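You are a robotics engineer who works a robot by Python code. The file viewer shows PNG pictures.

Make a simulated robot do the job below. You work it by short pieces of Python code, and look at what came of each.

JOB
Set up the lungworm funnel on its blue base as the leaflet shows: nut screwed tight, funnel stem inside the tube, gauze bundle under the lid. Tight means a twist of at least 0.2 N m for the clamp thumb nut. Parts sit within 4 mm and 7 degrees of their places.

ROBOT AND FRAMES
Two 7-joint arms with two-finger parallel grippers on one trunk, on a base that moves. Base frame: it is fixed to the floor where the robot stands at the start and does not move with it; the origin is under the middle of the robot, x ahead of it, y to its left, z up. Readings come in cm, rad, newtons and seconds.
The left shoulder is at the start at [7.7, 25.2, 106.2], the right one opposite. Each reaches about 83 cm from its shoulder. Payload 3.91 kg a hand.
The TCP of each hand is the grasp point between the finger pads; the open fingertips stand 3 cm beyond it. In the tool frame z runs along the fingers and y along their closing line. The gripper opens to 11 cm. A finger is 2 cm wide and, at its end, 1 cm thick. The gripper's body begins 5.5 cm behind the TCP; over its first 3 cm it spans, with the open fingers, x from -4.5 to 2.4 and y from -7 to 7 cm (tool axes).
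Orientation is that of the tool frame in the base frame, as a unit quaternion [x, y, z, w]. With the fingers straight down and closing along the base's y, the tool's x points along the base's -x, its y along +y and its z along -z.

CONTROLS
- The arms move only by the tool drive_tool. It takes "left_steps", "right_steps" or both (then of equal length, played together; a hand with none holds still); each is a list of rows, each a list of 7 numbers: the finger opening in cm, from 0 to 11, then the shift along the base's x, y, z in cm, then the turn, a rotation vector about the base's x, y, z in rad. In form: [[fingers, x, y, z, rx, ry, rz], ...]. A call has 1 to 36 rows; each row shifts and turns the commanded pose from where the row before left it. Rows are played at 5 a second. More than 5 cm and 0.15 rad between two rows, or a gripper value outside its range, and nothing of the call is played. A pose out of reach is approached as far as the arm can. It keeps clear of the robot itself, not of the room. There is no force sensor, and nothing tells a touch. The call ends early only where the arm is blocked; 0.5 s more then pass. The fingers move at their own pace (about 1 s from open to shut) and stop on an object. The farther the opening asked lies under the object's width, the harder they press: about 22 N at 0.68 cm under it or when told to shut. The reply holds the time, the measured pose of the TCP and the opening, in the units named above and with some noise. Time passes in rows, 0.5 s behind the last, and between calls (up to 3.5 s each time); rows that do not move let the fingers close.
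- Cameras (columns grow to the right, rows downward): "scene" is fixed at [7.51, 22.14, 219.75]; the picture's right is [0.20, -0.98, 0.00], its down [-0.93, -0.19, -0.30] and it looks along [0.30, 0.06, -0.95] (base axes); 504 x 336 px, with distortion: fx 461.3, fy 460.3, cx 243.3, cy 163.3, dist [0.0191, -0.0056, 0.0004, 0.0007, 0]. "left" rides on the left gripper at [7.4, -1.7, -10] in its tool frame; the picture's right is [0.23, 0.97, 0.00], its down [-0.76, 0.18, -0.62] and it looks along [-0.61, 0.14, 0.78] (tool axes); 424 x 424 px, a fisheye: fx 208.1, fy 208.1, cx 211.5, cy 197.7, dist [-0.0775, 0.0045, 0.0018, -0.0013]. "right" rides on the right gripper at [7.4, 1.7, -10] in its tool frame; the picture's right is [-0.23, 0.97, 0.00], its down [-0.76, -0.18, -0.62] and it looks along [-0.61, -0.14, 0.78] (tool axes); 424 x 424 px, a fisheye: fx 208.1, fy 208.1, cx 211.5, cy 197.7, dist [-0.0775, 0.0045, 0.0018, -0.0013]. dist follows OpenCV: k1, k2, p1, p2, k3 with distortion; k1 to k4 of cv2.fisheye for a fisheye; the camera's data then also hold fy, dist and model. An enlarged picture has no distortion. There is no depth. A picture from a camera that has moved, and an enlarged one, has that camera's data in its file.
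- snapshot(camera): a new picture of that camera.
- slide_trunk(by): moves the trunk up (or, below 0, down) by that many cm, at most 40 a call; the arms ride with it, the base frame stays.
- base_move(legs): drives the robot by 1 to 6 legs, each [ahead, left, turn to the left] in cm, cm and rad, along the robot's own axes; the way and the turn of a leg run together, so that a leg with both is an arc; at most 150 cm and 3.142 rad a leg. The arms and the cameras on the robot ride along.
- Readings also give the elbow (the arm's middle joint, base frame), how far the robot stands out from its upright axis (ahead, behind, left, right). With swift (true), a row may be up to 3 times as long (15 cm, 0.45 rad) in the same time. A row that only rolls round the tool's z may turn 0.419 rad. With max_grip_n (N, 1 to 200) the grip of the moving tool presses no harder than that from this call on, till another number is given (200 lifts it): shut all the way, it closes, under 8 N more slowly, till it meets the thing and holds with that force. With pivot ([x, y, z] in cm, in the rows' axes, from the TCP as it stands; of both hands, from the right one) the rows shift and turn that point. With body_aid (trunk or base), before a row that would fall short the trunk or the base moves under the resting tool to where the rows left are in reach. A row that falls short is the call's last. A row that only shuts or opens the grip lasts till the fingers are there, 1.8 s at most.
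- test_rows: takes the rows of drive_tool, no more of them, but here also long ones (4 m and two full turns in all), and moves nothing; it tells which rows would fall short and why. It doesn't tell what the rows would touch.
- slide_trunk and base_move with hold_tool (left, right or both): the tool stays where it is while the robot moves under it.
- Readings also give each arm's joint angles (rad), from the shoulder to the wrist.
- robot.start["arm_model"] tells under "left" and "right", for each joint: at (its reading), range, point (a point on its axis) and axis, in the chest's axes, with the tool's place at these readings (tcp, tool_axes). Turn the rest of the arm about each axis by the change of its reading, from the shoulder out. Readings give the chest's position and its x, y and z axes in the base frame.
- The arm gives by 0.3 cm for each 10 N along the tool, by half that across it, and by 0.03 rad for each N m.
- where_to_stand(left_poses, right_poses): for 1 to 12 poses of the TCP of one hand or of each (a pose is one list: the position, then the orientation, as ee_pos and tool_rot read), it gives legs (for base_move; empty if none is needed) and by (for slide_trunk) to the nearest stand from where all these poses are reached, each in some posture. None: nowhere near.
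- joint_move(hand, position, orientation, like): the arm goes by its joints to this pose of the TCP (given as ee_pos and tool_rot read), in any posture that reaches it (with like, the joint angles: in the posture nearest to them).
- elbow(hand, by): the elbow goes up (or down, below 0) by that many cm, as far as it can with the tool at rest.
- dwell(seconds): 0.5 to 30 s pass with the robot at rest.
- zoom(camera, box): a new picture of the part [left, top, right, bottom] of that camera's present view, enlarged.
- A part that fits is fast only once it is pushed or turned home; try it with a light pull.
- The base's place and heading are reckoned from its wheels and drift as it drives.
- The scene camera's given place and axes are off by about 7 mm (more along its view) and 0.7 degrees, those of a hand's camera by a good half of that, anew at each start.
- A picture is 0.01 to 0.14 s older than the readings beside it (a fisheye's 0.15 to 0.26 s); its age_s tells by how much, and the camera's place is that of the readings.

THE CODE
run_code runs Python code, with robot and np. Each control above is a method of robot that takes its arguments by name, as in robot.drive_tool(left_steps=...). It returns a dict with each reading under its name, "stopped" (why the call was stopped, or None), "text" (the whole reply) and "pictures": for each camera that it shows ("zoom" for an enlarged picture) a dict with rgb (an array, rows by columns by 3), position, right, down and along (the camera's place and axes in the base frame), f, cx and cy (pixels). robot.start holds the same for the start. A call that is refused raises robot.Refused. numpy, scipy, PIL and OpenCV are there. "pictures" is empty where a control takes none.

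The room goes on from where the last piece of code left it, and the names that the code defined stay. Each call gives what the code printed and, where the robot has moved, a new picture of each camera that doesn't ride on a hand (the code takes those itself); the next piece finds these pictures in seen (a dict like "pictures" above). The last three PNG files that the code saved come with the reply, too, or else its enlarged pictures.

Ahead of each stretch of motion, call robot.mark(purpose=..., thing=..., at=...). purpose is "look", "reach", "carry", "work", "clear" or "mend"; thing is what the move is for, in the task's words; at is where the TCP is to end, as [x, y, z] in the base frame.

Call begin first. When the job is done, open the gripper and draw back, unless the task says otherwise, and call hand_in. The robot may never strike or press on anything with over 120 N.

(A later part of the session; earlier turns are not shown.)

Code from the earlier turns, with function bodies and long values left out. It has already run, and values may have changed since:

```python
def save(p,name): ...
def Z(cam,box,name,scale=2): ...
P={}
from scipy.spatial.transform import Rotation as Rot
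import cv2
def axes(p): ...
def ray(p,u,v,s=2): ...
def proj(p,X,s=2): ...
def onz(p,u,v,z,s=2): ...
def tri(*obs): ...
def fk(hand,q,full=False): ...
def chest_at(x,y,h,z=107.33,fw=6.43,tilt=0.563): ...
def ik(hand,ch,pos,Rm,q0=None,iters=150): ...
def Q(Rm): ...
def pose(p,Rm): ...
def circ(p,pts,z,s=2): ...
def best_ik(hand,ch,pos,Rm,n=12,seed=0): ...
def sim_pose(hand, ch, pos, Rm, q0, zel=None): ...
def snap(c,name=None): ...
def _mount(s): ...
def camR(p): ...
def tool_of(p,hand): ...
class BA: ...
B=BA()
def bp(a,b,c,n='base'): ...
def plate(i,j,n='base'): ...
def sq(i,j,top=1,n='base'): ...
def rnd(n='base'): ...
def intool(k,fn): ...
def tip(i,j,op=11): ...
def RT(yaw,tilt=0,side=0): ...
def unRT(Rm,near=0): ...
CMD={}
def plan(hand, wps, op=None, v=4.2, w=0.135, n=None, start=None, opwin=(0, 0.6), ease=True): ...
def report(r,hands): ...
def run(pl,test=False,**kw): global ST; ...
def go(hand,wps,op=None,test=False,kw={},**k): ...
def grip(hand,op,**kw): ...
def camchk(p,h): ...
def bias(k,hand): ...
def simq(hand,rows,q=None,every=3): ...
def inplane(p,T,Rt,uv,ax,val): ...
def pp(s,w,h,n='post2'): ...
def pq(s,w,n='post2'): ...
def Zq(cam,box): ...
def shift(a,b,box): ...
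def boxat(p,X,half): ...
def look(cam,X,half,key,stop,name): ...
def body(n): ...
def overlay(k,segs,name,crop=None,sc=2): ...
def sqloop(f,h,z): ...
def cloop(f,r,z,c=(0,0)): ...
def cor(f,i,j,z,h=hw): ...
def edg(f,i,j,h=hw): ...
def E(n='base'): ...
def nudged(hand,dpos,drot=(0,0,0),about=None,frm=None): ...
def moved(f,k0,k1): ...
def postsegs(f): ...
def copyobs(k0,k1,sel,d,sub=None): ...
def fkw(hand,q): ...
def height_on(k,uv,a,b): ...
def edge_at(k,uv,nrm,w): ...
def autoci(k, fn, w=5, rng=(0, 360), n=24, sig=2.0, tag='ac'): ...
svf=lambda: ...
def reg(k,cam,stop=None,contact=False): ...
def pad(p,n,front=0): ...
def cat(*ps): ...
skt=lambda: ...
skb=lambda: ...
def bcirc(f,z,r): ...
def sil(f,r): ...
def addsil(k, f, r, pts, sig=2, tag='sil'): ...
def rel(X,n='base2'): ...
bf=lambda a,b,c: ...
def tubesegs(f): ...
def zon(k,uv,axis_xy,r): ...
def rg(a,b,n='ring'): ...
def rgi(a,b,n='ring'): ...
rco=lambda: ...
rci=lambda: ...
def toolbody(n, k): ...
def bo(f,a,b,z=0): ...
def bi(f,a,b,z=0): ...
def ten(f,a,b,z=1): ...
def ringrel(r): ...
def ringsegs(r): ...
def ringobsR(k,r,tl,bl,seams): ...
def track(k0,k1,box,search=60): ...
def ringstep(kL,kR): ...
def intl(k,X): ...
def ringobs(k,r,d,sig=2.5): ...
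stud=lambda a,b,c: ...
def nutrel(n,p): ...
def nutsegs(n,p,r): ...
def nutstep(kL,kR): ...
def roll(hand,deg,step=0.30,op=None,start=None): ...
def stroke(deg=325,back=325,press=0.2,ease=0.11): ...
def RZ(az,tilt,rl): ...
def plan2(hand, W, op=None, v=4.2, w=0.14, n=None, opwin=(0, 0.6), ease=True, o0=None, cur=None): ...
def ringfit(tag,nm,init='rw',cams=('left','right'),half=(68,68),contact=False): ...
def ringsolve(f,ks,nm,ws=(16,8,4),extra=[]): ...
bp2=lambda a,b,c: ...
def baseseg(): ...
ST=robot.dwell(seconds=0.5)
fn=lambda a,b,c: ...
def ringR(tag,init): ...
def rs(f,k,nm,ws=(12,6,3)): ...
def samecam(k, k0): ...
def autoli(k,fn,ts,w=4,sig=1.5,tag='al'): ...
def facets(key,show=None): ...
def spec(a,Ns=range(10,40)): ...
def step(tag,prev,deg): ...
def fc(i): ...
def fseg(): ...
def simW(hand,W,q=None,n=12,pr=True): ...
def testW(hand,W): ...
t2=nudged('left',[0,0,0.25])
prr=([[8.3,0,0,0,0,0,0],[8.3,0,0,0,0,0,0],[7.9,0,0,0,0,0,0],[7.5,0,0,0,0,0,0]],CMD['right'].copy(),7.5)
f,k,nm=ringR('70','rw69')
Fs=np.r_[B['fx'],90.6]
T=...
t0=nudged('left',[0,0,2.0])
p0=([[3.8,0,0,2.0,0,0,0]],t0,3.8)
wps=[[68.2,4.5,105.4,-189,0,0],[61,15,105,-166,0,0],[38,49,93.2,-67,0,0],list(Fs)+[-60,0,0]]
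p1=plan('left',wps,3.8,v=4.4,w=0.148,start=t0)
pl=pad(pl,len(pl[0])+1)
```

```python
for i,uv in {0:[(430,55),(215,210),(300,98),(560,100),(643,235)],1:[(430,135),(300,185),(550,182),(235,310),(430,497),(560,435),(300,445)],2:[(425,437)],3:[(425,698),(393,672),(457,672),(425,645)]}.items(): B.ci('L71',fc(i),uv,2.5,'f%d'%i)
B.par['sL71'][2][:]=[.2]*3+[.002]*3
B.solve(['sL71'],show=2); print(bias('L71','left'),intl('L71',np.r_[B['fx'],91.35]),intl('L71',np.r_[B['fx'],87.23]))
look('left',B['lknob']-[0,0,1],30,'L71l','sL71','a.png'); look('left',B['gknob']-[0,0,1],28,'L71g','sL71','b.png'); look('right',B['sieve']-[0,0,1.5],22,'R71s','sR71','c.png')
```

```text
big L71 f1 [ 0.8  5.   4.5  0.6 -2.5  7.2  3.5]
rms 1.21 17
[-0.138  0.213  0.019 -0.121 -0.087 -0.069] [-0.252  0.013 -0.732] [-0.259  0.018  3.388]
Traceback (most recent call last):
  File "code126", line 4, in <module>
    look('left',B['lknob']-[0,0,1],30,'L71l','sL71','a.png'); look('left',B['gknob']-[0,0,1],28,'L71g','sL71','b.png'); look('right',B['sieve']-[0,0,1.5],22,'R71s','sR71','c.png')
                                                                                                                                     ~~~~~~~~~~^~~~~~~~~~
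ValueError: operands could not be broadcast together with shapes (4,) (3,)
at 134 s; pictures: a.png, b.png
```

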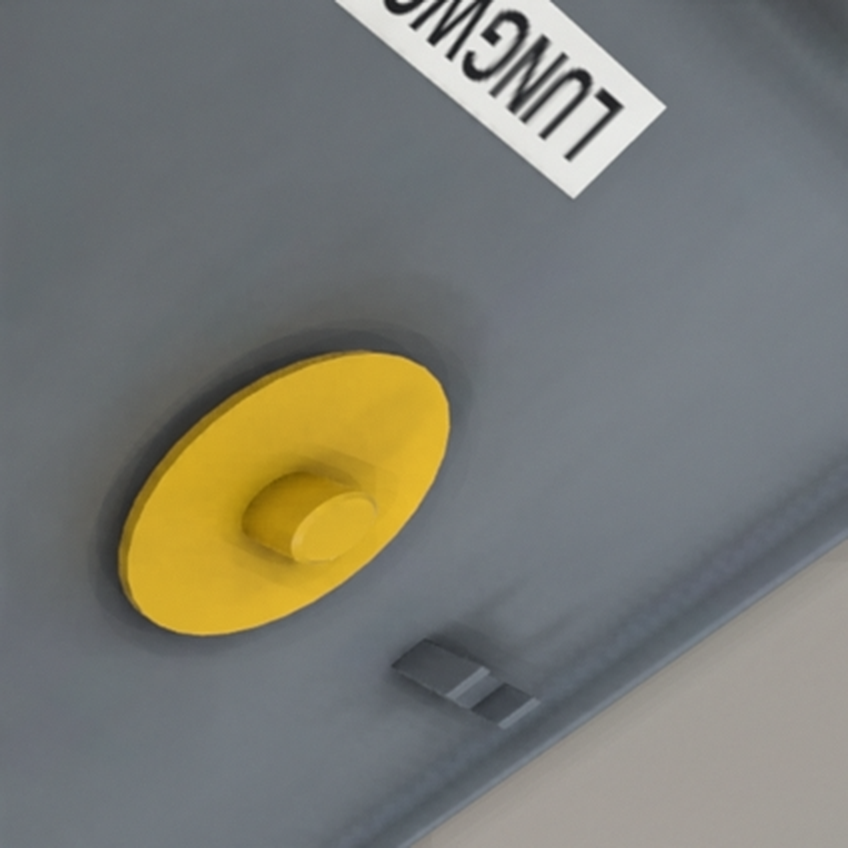

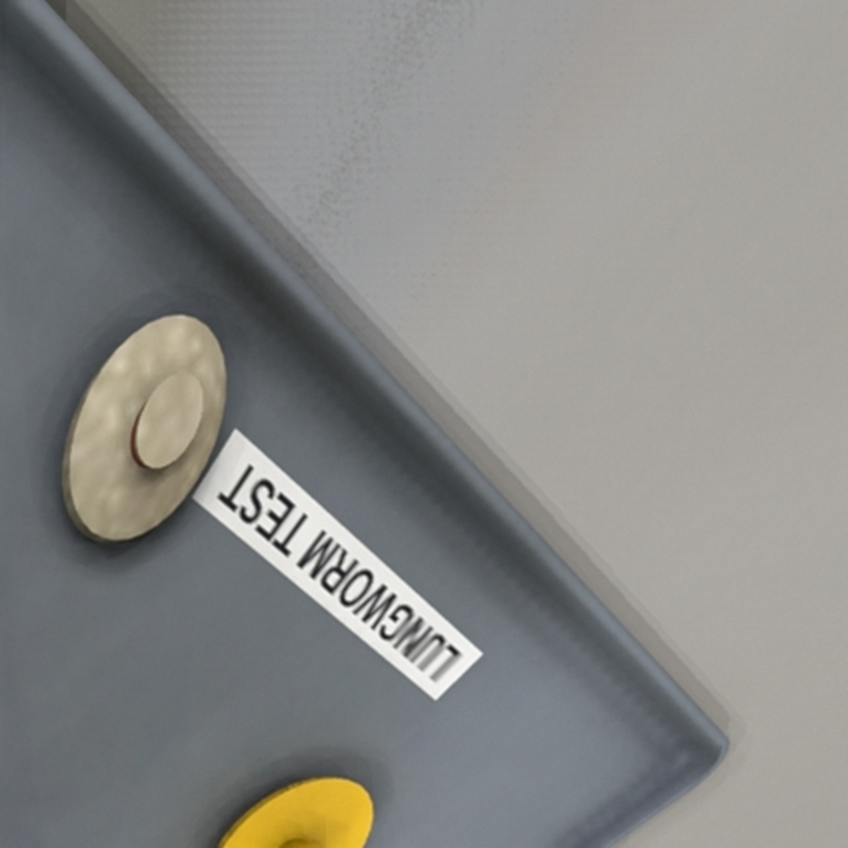

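```python
look('right',B['sieve'][:3]-[0,0,1.5],22,'R71s','sR71','c.png')
d=RT(*CMD['left'][3:])@np.array([-0.2,0,0]); t0=nudged('left',d)
p0=([[1.6]+[float(x) for x in d]+[0,0,0],[0,0,0,0,0,0,0],[0,0,0,0,0,0,0]],t0,0)
robot.mark(purpose='reach',thing='funnel',at=[float(x) for x in t0[:3]])
r=run({'left':p0})
t1=nudged('left',[0.3,-0.3,3.4])
robot.mark(purpose='carry',thing='funnel',at=[float(x) for x in t1[:3]])
r=run({'left':plan('left',[t1],0,v=2.0)})
P['L72']=Z('left',P['L71']['box'],'L.png'); reg('L72','left','sL72'); look('right',np.r_[B['fx'],89.5],24,'R72','sR72','R.png')
```

```text
left cmd [ 34.206  54.54   90.6   -60.     -0.      0.   ] meas-cmd [-0.146  0.     0.02  -0.158 -0.198 -0.115] open 0.65 
  q [2.115, 2.196, -1.431, 2.276, 1.656, -1.66, -1.07] elbow [3.54, 50.84, 106.51]
t 134.8 stopped None chest [24.51, -1.1, 107.09]
left cmd [ 34.506  54.24   94.    -60.     -0.      0.   ] meas-cmd [-0.216  0.01   0.13  -0.101 -0.454 -0.13 ] open 0.65 
  q [2.089, 2.175, -1.318, 2.265, 1.726, -1.726, -1.045] elbow [4.16, 51.28, 107.95]
t 136.0 stopped None chest [24.42, -1.18, 107.35]
at 136 s; pictures: scene, c.png, L.png, R.png
```

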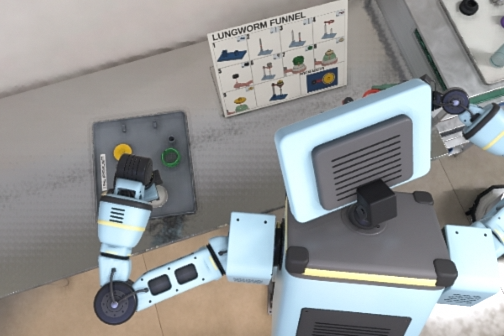

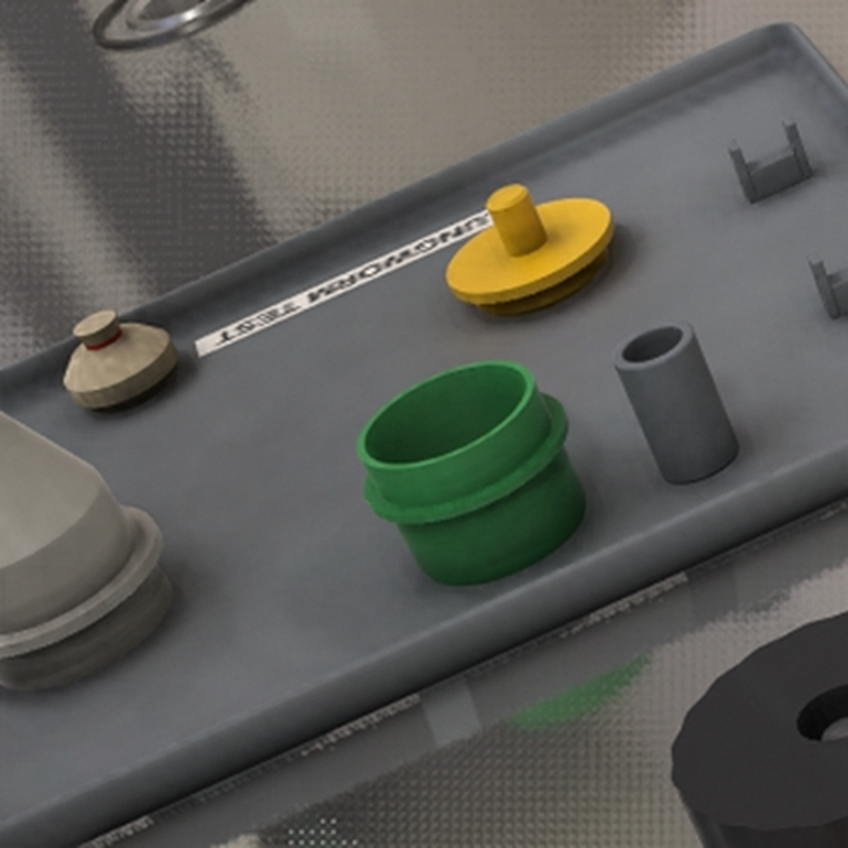

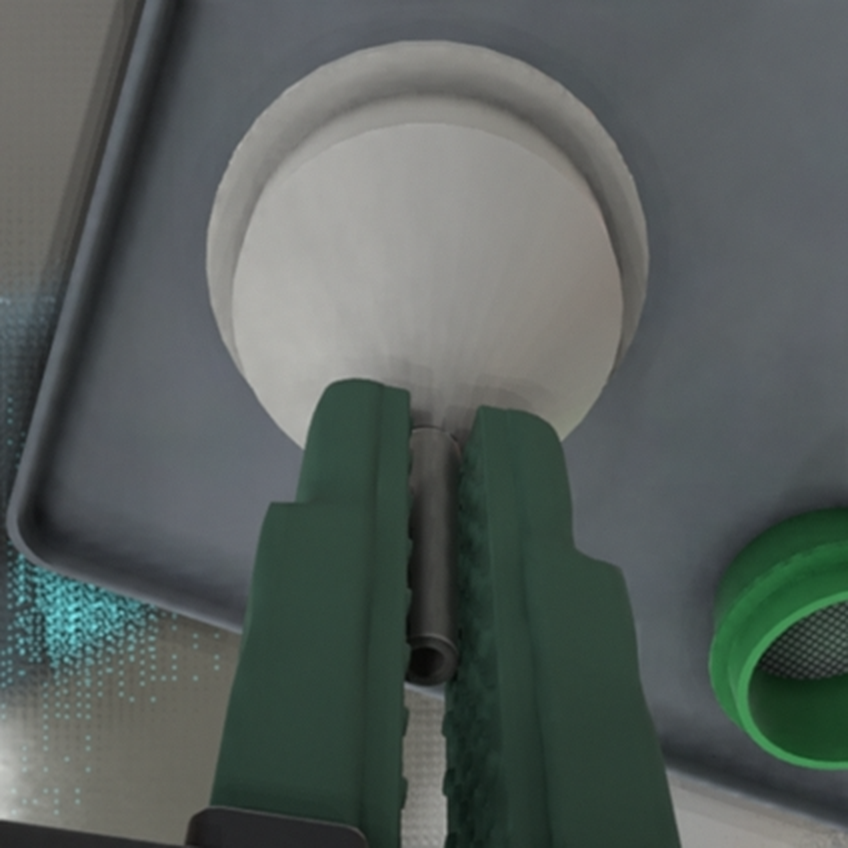

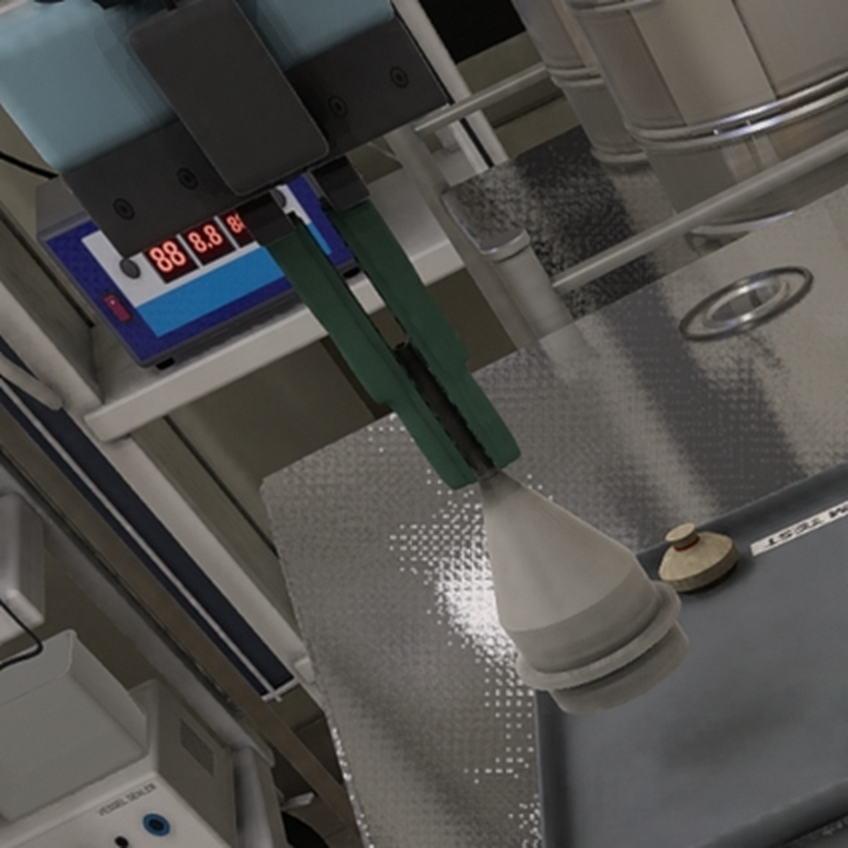

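```python
HL=np.array([62,4.1,107.]); HR=np.array([62,-11.5,107.])
WL=[list(CMD['left'][:3])+[-90,0,-30],[37,51,96,-90,9,-36],[49,34,101.5,-90,52,-66],[60,14,106.3,-90,84,-86],[61.9,7.5,107,-90,90,-90],list(HL)+[-90,90,-90]]
pl=plan2('left',WL,0,v=3.9,w=0.125)
p0=([[9,0,0,0,0,0,0]],CMD['right'].copy(),9)
WR=[list(CMD['right'][:3])+[92,70,180],[70.7,-6.6,102.2,92,73,180],[67,-10,105.8,91,83,180],list(HR)+[90,90,180]]
p1=plan2('right',WR,7.8,v=2.2,w=0.08,o0=9,opwin=(0.5,1.0)); prr=cat(p0,p1); n=len(pl[0])+1
print(n,len(prr[0])); print(np.round(prr[0],2))
T=CMD['left'][:3].copy(); Rm=RT(*CMD['left'][3:])
for r_ in pl[0]:
    T=T+r_[1:4]; Rm=Rot.from_rotvec(r_[4:]).as_matrix()@Rm; c=T+10.4*Rm[:,2]; print(T.round(1),'rim',c.round(1),'low',round(c[2]-3.5*np.sqrt(1-Rm[2,2]**2),1),np.round(np.linalg.norm(r_[1:4]),1),np.round(np.linalg.norm(r_[4:]),3))
run({'left':pad(pl,n),'right':pad(prr,n)},test=True); _=simq('left',pl[0])
```

```text
code128:6: UserWarning: Gimbal lock detected. Setting third angle to zero since it is not possible to uniquely determine all angles.
  p1=plan2('right',WR,7.8,v=2.2,w=0.08,o0=9,opwin=(0.5,1.0)); prr=cat(p0,p1); n=len(pl[0])+1
20 10
[[ 9.    0.    0.    0.    0.    0.    0.  ]
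 [ 9.   -0.01 -0.17  1.13  0.01  0.   -0.  ]
 [ 9.   -0.07 -0.46  1.81  0.02  0.    0.  ]
 [ 9.   -0.36 -0.89  1.81  0.05  0.   -0.  ]
 [ 9.   -1.1  -1.19  1.29  0.06  0.   -0.01]
 [ 8.87 -1.42 -1.14  0.98  0.06  0.   -0.01]
 [ 8.6  -1.69 -0.91  0.77  0.06  0.   -0.01]
 [ 8.33 -1.89 -0.65  0.56  0.05  0.   -0.01]
 [ 8.07 -1.5  -0.35  0.25  0.03  0.   -0.  ]
 [ 7.8  -0.82 -0.13  0.07  0.02  0.   -0.  ]]
[35.4 53.1 94.8] rim [35.4 52.5 84.4] low 84.2 1.7 0.068
[36.9 51.2 95.9] rim [36.9 49.6 85.6] low 85.1 2.7 0.112
[38.5 49.  96.9] rim [38.5 46.4 86.8] low 85.9 2.9 0.124
[40.1 46.9 97.7] rim [40.1 43.3 87.9] low 86.7 2.8 0.124
[41.6 44.8 98.4] rim [41.6 40.2 89.1] low 87.5 2.7 0.124
[43.2 42.6 99.1] rim [43.2 37.1 90.3] low 88.4 2.8 0.124
[44.8 40.3 99.8] rim [44.8 34.  91.5] low 89.4 2.9 0.124
[ 46.5  37.9 100.4] rim [46.5 30.7 92.9] low 90.5 3.0 0.124
[ 48.2  35.2 101.2] rim [48.2 27.3 94.4] low 91.7 3.3 0.124
[ 50.1  32.3 102. ] rim [50.1 23.7 96.1] low 93.2 3.6 0.124
[ 52.1  29.1 102.9] rim [52.1 20.  97.9] low 94.8 3.8 0.123
[ 54.   25.9 103.8] rim [54.  16.4 99.7] low 96.5 3.9 0.116
[ 55.9  22.6 104.6] rim [ 55.9  12.7 101.4] low 98.1 3.9 0.109
[ 57.7  19.3 105.4] rim [ 57.7   9.1 103.1] low 99.7 3.9 0.102
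[ 59.3  15.8 106. ] rim [ 59.3   5.5 104.5] low 101.1 3.9 0.094
[ 60.7  12.2 106.6] rim [ 60.7   1.9 105.9] low 102.4 3.9 0.09
[ 61.8   8.5 107. ] rim [ 61.8  -1.9 106.9] low 103.4 3.9 0.075
[ 62.    5.7 107. ] rim [ 62.   -4.7 107. ] low 103.5 2.9 0.005
[ 62.    4.1 107. ] rim [ 62.   -6.3 107. ] low 103.5 1.6 0.0
[20, 20] every row is in reach
0 [35. 53. 95.] [ 2.093  2.134 -1.288  2.245  1.803 -1.75  -0.973] el [  5.  52. 108.] wr [ 35.  54. 114.] 0.0
3 [40. 47. 98.] [ 2.088  1.962 -1.228  2.18   2.118 -1.746 -0.592] el [ 10.  55. 108.] wr [ 40.  53. 116.] 0.0
6 [ 45.  40. 100.] [ 2.067  1.808 -1.236  2.138  2.368 -1.598 -0.261] el [ 15.  56. 108.] wr [ 45.  52. 115.] 0.0
9 [ 50.  32. 102.] [ 2.038  1.623 -1.267  2.13   2.572 -1.341  0.008] el [ 21.  57. 107.] wr [ 50.  48. 113.] 0.0
12 [ 56.  23. 105.] [ 2.004  1.359 -1.296  2.116  2.728 -1.012  0.187] el [ 30.  57. 106.] wr [ 56.  41. 110.] 0.0
15 [ 61.  12. 107.] [ 1.944  1.047 -1.296  2.07   2.832 -0.697  0.263] el [ 40.  53. 104.] wr [ 61.  31. 108.] 0.0
18 [ 62.   4. 107.] [ 1.948  0.821 -1.326  2.046  2.787 -0.493  0.33 ] el [ 46.  49. 102.] wr [ 62.  23. 107.] 0.0
at 136 s; pictures: scene
```

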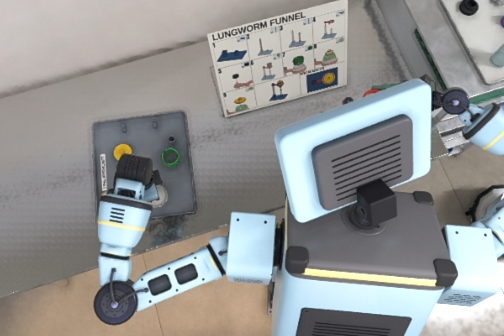

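```python
import warnings; warnings.filterwarnings('ignore')
robot.mark(purpose='carry',thing='funnel',at=[float(x) for x in HL])
r=run({'left':pad(pl,n),'right':pad(prr,n)})
look('left',np.array([62,-4,107.]),62,'L73','sL73','L.png'); look('right',np.array([62,-5.5,107.]),66,'R73','sR73','R.png'); a=snap('left','a.png')
```

```text
left cmd [ 62.    4.1 107.    0.    0.  -90. ] meas-cmd [-0.15  -0.1   -0.01   0.081  0.243 -0.   ] open 0.65 
  q [1.717, 0.756, -1.047, 2.051, 2.417, -0.583, 0.635] elbow [45.27, 47.61, 97.17]
right cmd [ 62.  -11.5 107.  -90.  -90.    0. ] meas-cmd [  -0.27    -0.08    -0.02  -153.492    0.256 -153.378] open 7.83 
  q [1.653, 1.244, -1.009, 2.238, -0.342, 0.545, -1.232] elbow [44.1, -55.2, 101.8]
t 140.3 stopped None chest [24.46, -1.14, 107.49]
at 140 s; pictures: scene, L.png, R.png, a.png
```

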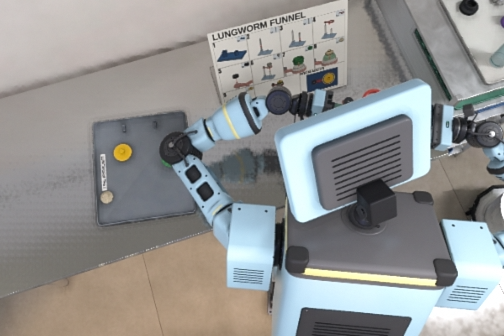

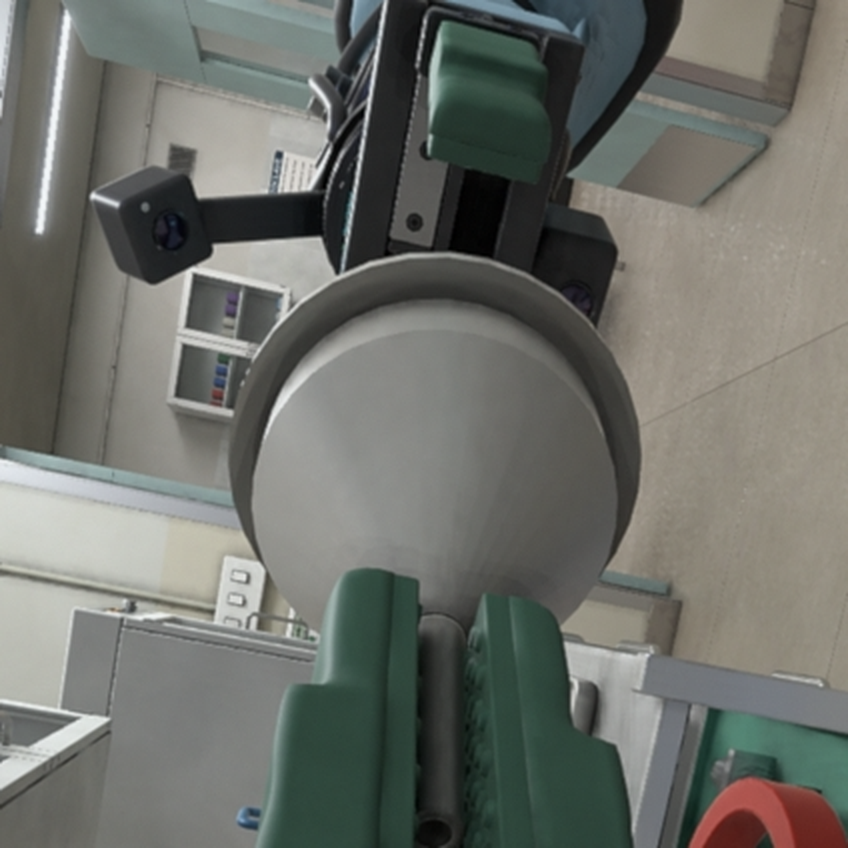

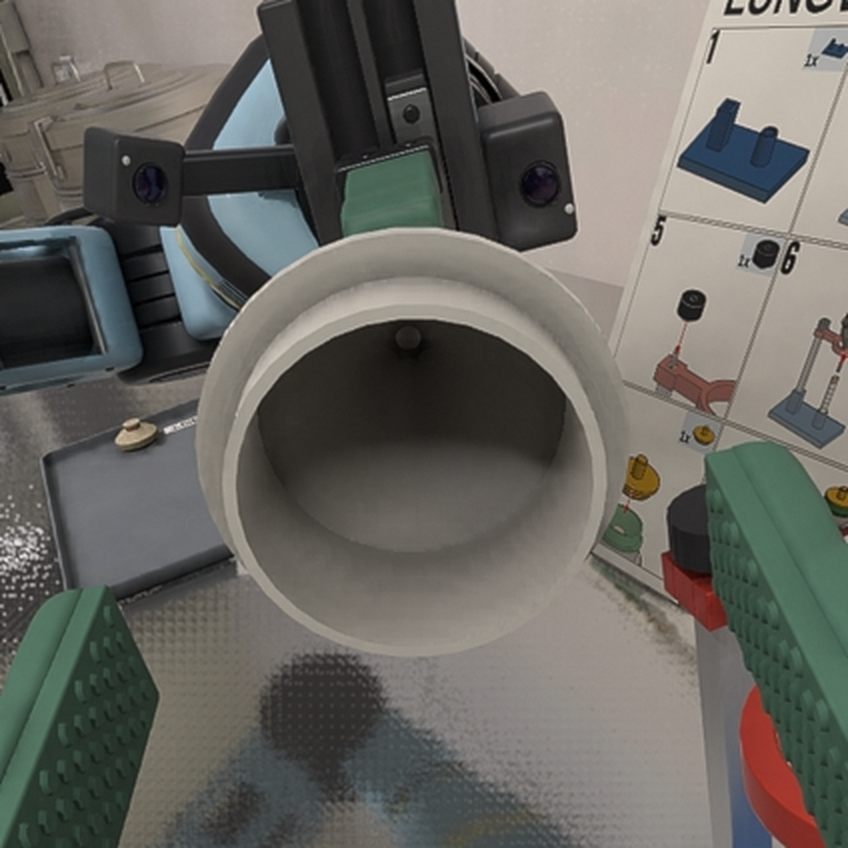

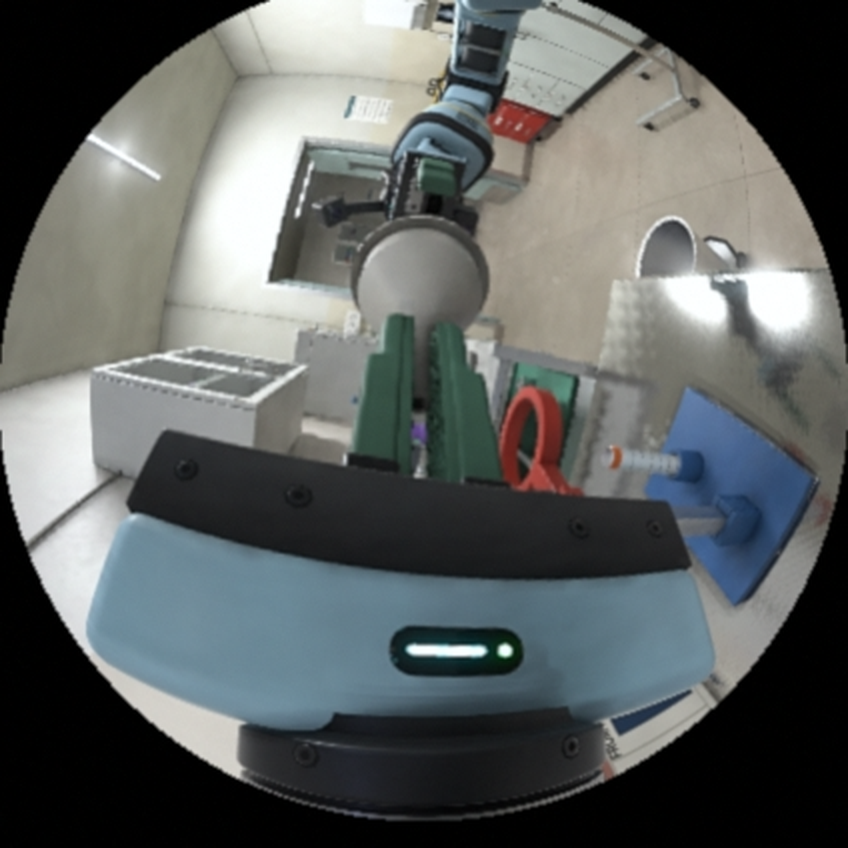

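```python
def axbody(n,R0):
    def f(a,b,c):
        v=B[n]; return v[:3]+cv2.Rodrigues(R0@np.array([v[3],v[4],0.]))[0]@R0@np.array([a,b,c])
    return f
B.add('fd',[2.88,2.68,3.48,1.3,1.6,3.23,11.15,0.35,3.1,7.0],[.03,.1,.03,.1,.05,.04,.04,.02,.4,.1])
Rh=RZ(90,90,180); B.add('f73',[61.9,-6.35,107,0,0],[.4,.4,.4,.03,.03]); g=axbody('f73',Rh)
def circ(g,ir,ih): return lambda:(g(0,0,0 if ih is None else B['fd'][ih]),g(0,0,1)-g(0,0,0),B['fd'][ir])
B.ci('R73',circ(g,0,None),[(420,656),(300,622),(225,500),(260,376),(410,305),(540,355),(605,480),(560,598)],3,'ro')
B.ci('R73',circ(g,1,None),[(410,320),(237,495),(592,480),(420,642)],3,'ri')
B.ci('R73',circ(g,2,3),[(400,230),(200,430),(280,268),(540,268),(625,400)],3,'fl')
B.ci('L73',circ(g,2,4),[(430,258),(230,460),(300,305),(570,308),(638,450)],3,'fl')
B.ci('L73',circ(g,0,5),[(435,329),(253,500),(310,376),(560,380),(617,500),(300,615)],3,'cy')
B.pt('L73',lambda:g(0,0,B['fd'][6]),(436,829),3,'tip')
fr=['f73','fd','sL73','sR73']; B.solve(fr)
for w in(5,3):
    autoci('R73',circ(g,0,None),w,n=36,tag='ro'); autoci('R73',circ(g,1,None),w,n=36,tag='ri'); autoci('R73',circ(g,2,3),w,(175,365),n=36,tag='fl')
    autoci('L73',circ(g,0,5),w,(140,400),n=36,tag='cy'); B.solve(fr,show=4)
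B.show(*fr)
def fsegs(g):
    v=B['fd']; return [(cloop(g,r,h),c) for r,h,c in((v[0],0,'red'),(v[1],0,'red'),(v[2],v[3],'cyan'),(v[2],v[4],'blue'),(v[0],v[5],'lime'),(0.4,v[9],'red'),(v[7],v[6],'red'))]
for k in('L73','R73'): overlay(k,fsegs(g),k[0]+'.png')
for k in('L73','R73'): print(k,intl(k,g(0,0,0)).round(3),intl(k,g(0,0,11.15)).round(3),B.tool(k)[0].round(2))
```

```text
rms 0.66 30
rms 0.4 112
rms 0.32 112
f73 [ 62.021   -6.2623 107.0154   0.0117   0.0005] +- [0.051 0.057 0.052 0.005 0.003]
fd [ 2.8886  2.6856  3.4852  1.462   1.6014  3.2452 11.1391  0.35    3.1     7.    ] +- [0.009 0.01  0.012 0.043 0.047 0.036 0.036 0.02  0.4   0.1  ]
sL73 [-0.1072 -0.0772  0.1244  0.0007  0.0007 -0.0001] +- [0.052 0.065 0.051 0.001 0.001 0.001]
sR73 [ 0.0805 -0.0746 -0.0524  0.0004 -0.0007  0.0005] +- [0.052 0.065 0.051 0.001 0.001 0.001]
L73 [-0.147 -0.019 10.325] [-0.018 -0.027 -0.824] [ 61.87   4.06 106.99]
R73 [0.052 0.086 5.219] [ 0.039 -0.064 16.368] [ 61.93 -11.48 106.95]
at 140 s; pictures: L.png, R.png
```

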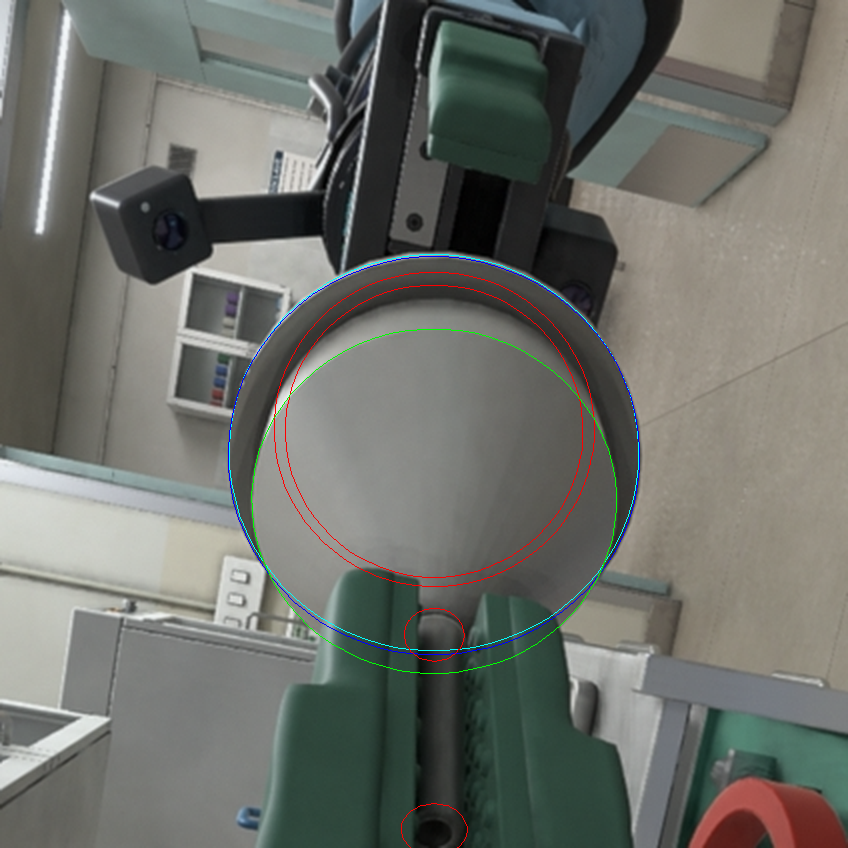

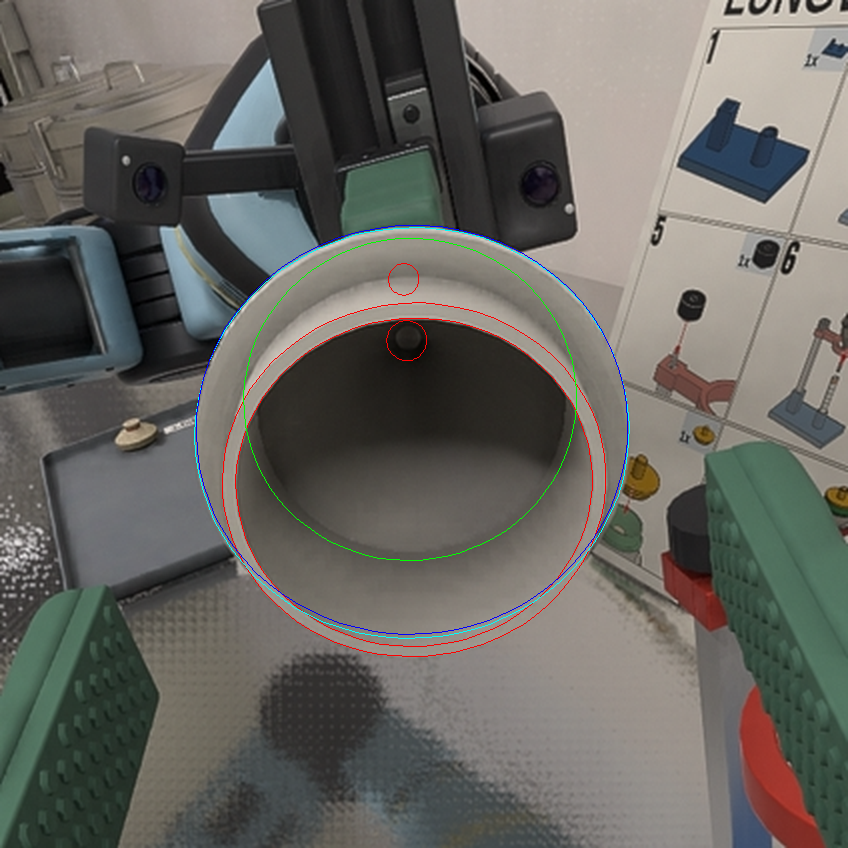

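```python
d=Rh@np.array([0.05,0.08,3.40]); t0=CMD['right'].copy(); t0[:3]+=d
rows=[[o]+[float(x) for x in d*s]+[0,0,0] for o,s in((7.6,0.35),(7.2,0.42),(6.8,0.23))]+[[0,0,0,0,0,0,0]]*2
robot.mark(purpose='reach',thing='funnel',at=[float(x) for x in t0[:3]])
r=run({'right':(rows,t0,0)})
print(ST['right_opening'])
P['R74']=Z('right',[140,110,290,260],'R.png'); reg('R74','right','sR74',True); P['L74']=Z('left',P['L73']['box'],'L.png'); reg('L74','left','sL74',True)
```

```text
right cmd [ 62.08  -8.1  107.05 -90.   -90.     0.  ] meas-cmd [  -0.31    -0.25    -0.11  -135.       0.162 -135.   ] open 5.65 
  q [1.726, 1.152, -1.082, 2.246, -0.454, 0.454, -1.133] elbow [46.91, -53.51, 101.27]
t 142.2 stopped None chest [24.47, -1.15, 107.49]
5.65
at 142 s; pictures: scene, R.png, L.png
```

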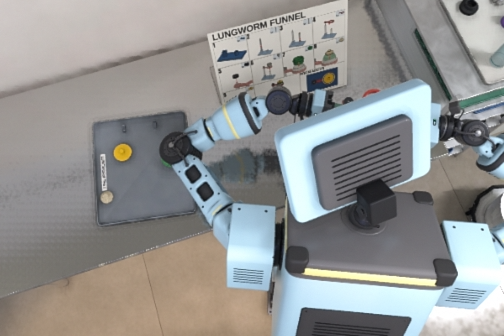

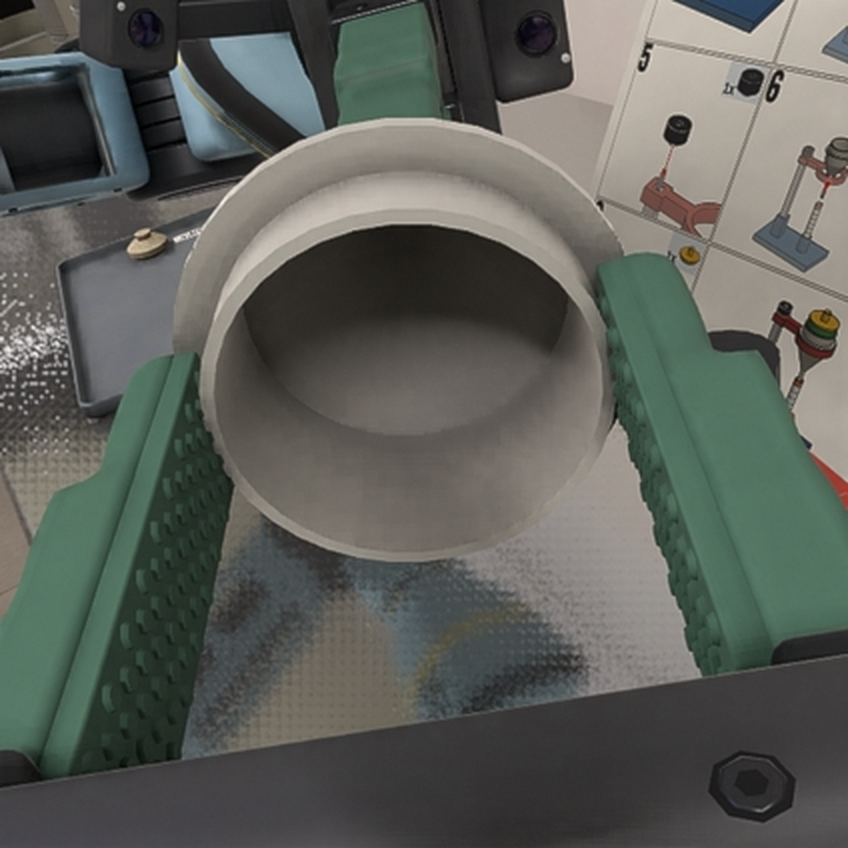

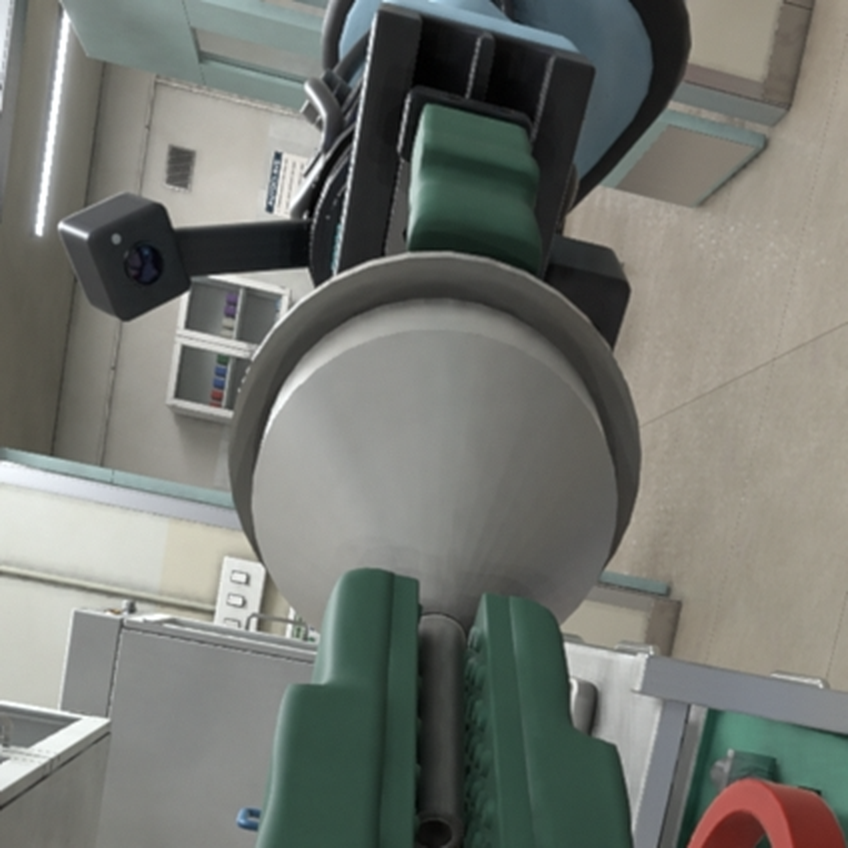

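```python
def inhand(n,k):
    f=axbody(n,np.eye(3))
    def g(a,b,c):
        T,Rt=B.tool(k); return T+Rt@f(a,b,c)
    return g
B.add('fh',[0,0,1.9,0,0],[.3,.1,.3,.03,.01]); g=inhand('fh','R74')
for w in(14,6,3):
    autoci('R74',circ(g,0,None),min(w,6),(50,130),n=48,tag='ro1'); autoci('R74',circ(g,1,None),w,(200,340),n=36,tag='ri'); autoci('R74',circ(g,2,4),w,(195,330),n=36,tag='fl')
    autoci('L74',circ(g,0,5),w,(140,400),n=36,tag='cy'); B.solve(['fh','sL74','sR74'],show=4)
B.show('fh')
for k in('L74','R74'): overlay(k,fsegs(g),k[0]+'.png')
```

```text
big L74 cy [ -3.3  -1.8  -5.4 -10.    4.1   6.8   8.    5.5   1.8  -3.3  -2.9  -3.1  -4.4  -4.1  17.4  -5.7  -1.9   2.    4.8   5.2   2.5   0.3  -7.7  -4.6]
rms 2.03 59
rms 1.17 58
rms 0.61 51
fh [-0.1117 -0.0131  1.9256  0.0092 -0.0013] +- [0.012 0.009 0.026 0.006 0.004]
at 142 s; pictures: L.png, R.png
```

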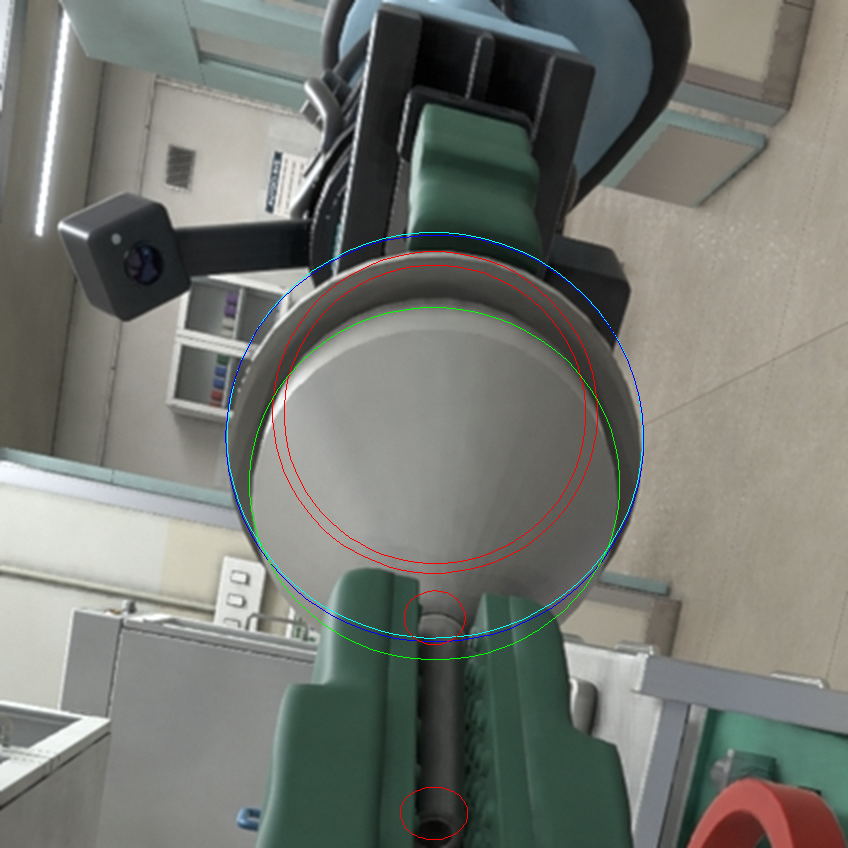

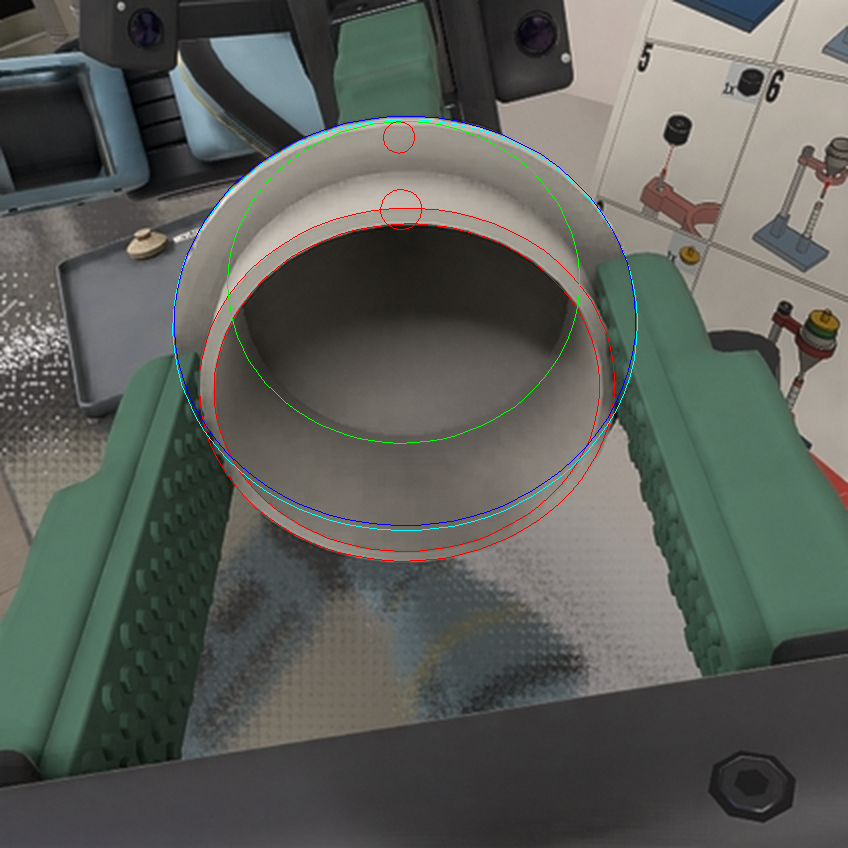

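```python
B.obs=[o for o in B.obs if o[0]!='L74']
p0=([[2.8,0,0,0,0,0,0]],CMD['left'].copy(),2.8)
WL=[list(CMD['left'][:3])+[-90,90,-90],[60.6,7.6,106.8,-90,84,-88],[57,11,102.5,-90,58,-80]]
p1=plan2('left',WL,7.0,v=2.6,w=0.12,o0=2.8,opwin=(0.1,0.9)); pl=cat(p0,p1); pl=pad(pl,len(pl[0])+1); print(np.round(pl[0],2))
run({'left':pl},test=True)
robot.mark(purpose='clear',thing='funnel',at=[float(x) for x in pl[1][:3]])
r=run({'left':pl})
P['R75']=Z('right',[140,110,290,260],'R.png'); reg('R75','right','sR75')
print(track('R74','R75',(300,100,500,240),30),shift(P['R74'],P['R75'],(250,180,560,570)))
look('left',np.array([62,-1,107.]),50,'L75','sL75','L.png'); a=snap('left','a.png')
```

```text
[[ 2.8   0.    0.    0.    0.    0.    0.  ]
 [ 3.02 -0.45  1.31 -0.03  0.03 -0.01 -0.  ]
 [ 3.77 -0.87  2.08 -0.16  0.07 -0.02 -0.  ]
 [ 4.52 -1.11  1.56 -0.57  0.11 -0.03 -0.01]
 [ 5.28 -0.94  1.08 -1.    0.11 -0.03 -0.01]
 [ 6.02 -0.81  0.64 -1.22  0.11 -0.03 -0.01]
 [ 6.78 -0.54  0.22 -0.99  0.08 -0.02 -0.01]
 [ 7.   -0.27  0.03 -0.54  0.04 -0.01 -0.01]
 [ 7.    0.    0.    0.    0.    0.    0.  ]]
[9] every row is in reach
left cmd [ 57.     11.    102.5    -5.338   8.468 -57.605] meas-cmd [ 0.01   0.08  -0.09  -0.055 -0.146  0.134] open 7.25 
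  q [1.976, 0.99, -1.169, 2.21, 2.15, -0.939, 0.836] elbow [41.08, 52.44, 104.18]
t 144.8 stopped None chest [24.4, -1.14, 107.25]
(array([-0.135,  0.032], dtype=float32), 0.77) (array([-0.178, -0.004], dtype=float32), 0.994)
at 145 s; pictures: scene, R.png, L.png, a.png
```

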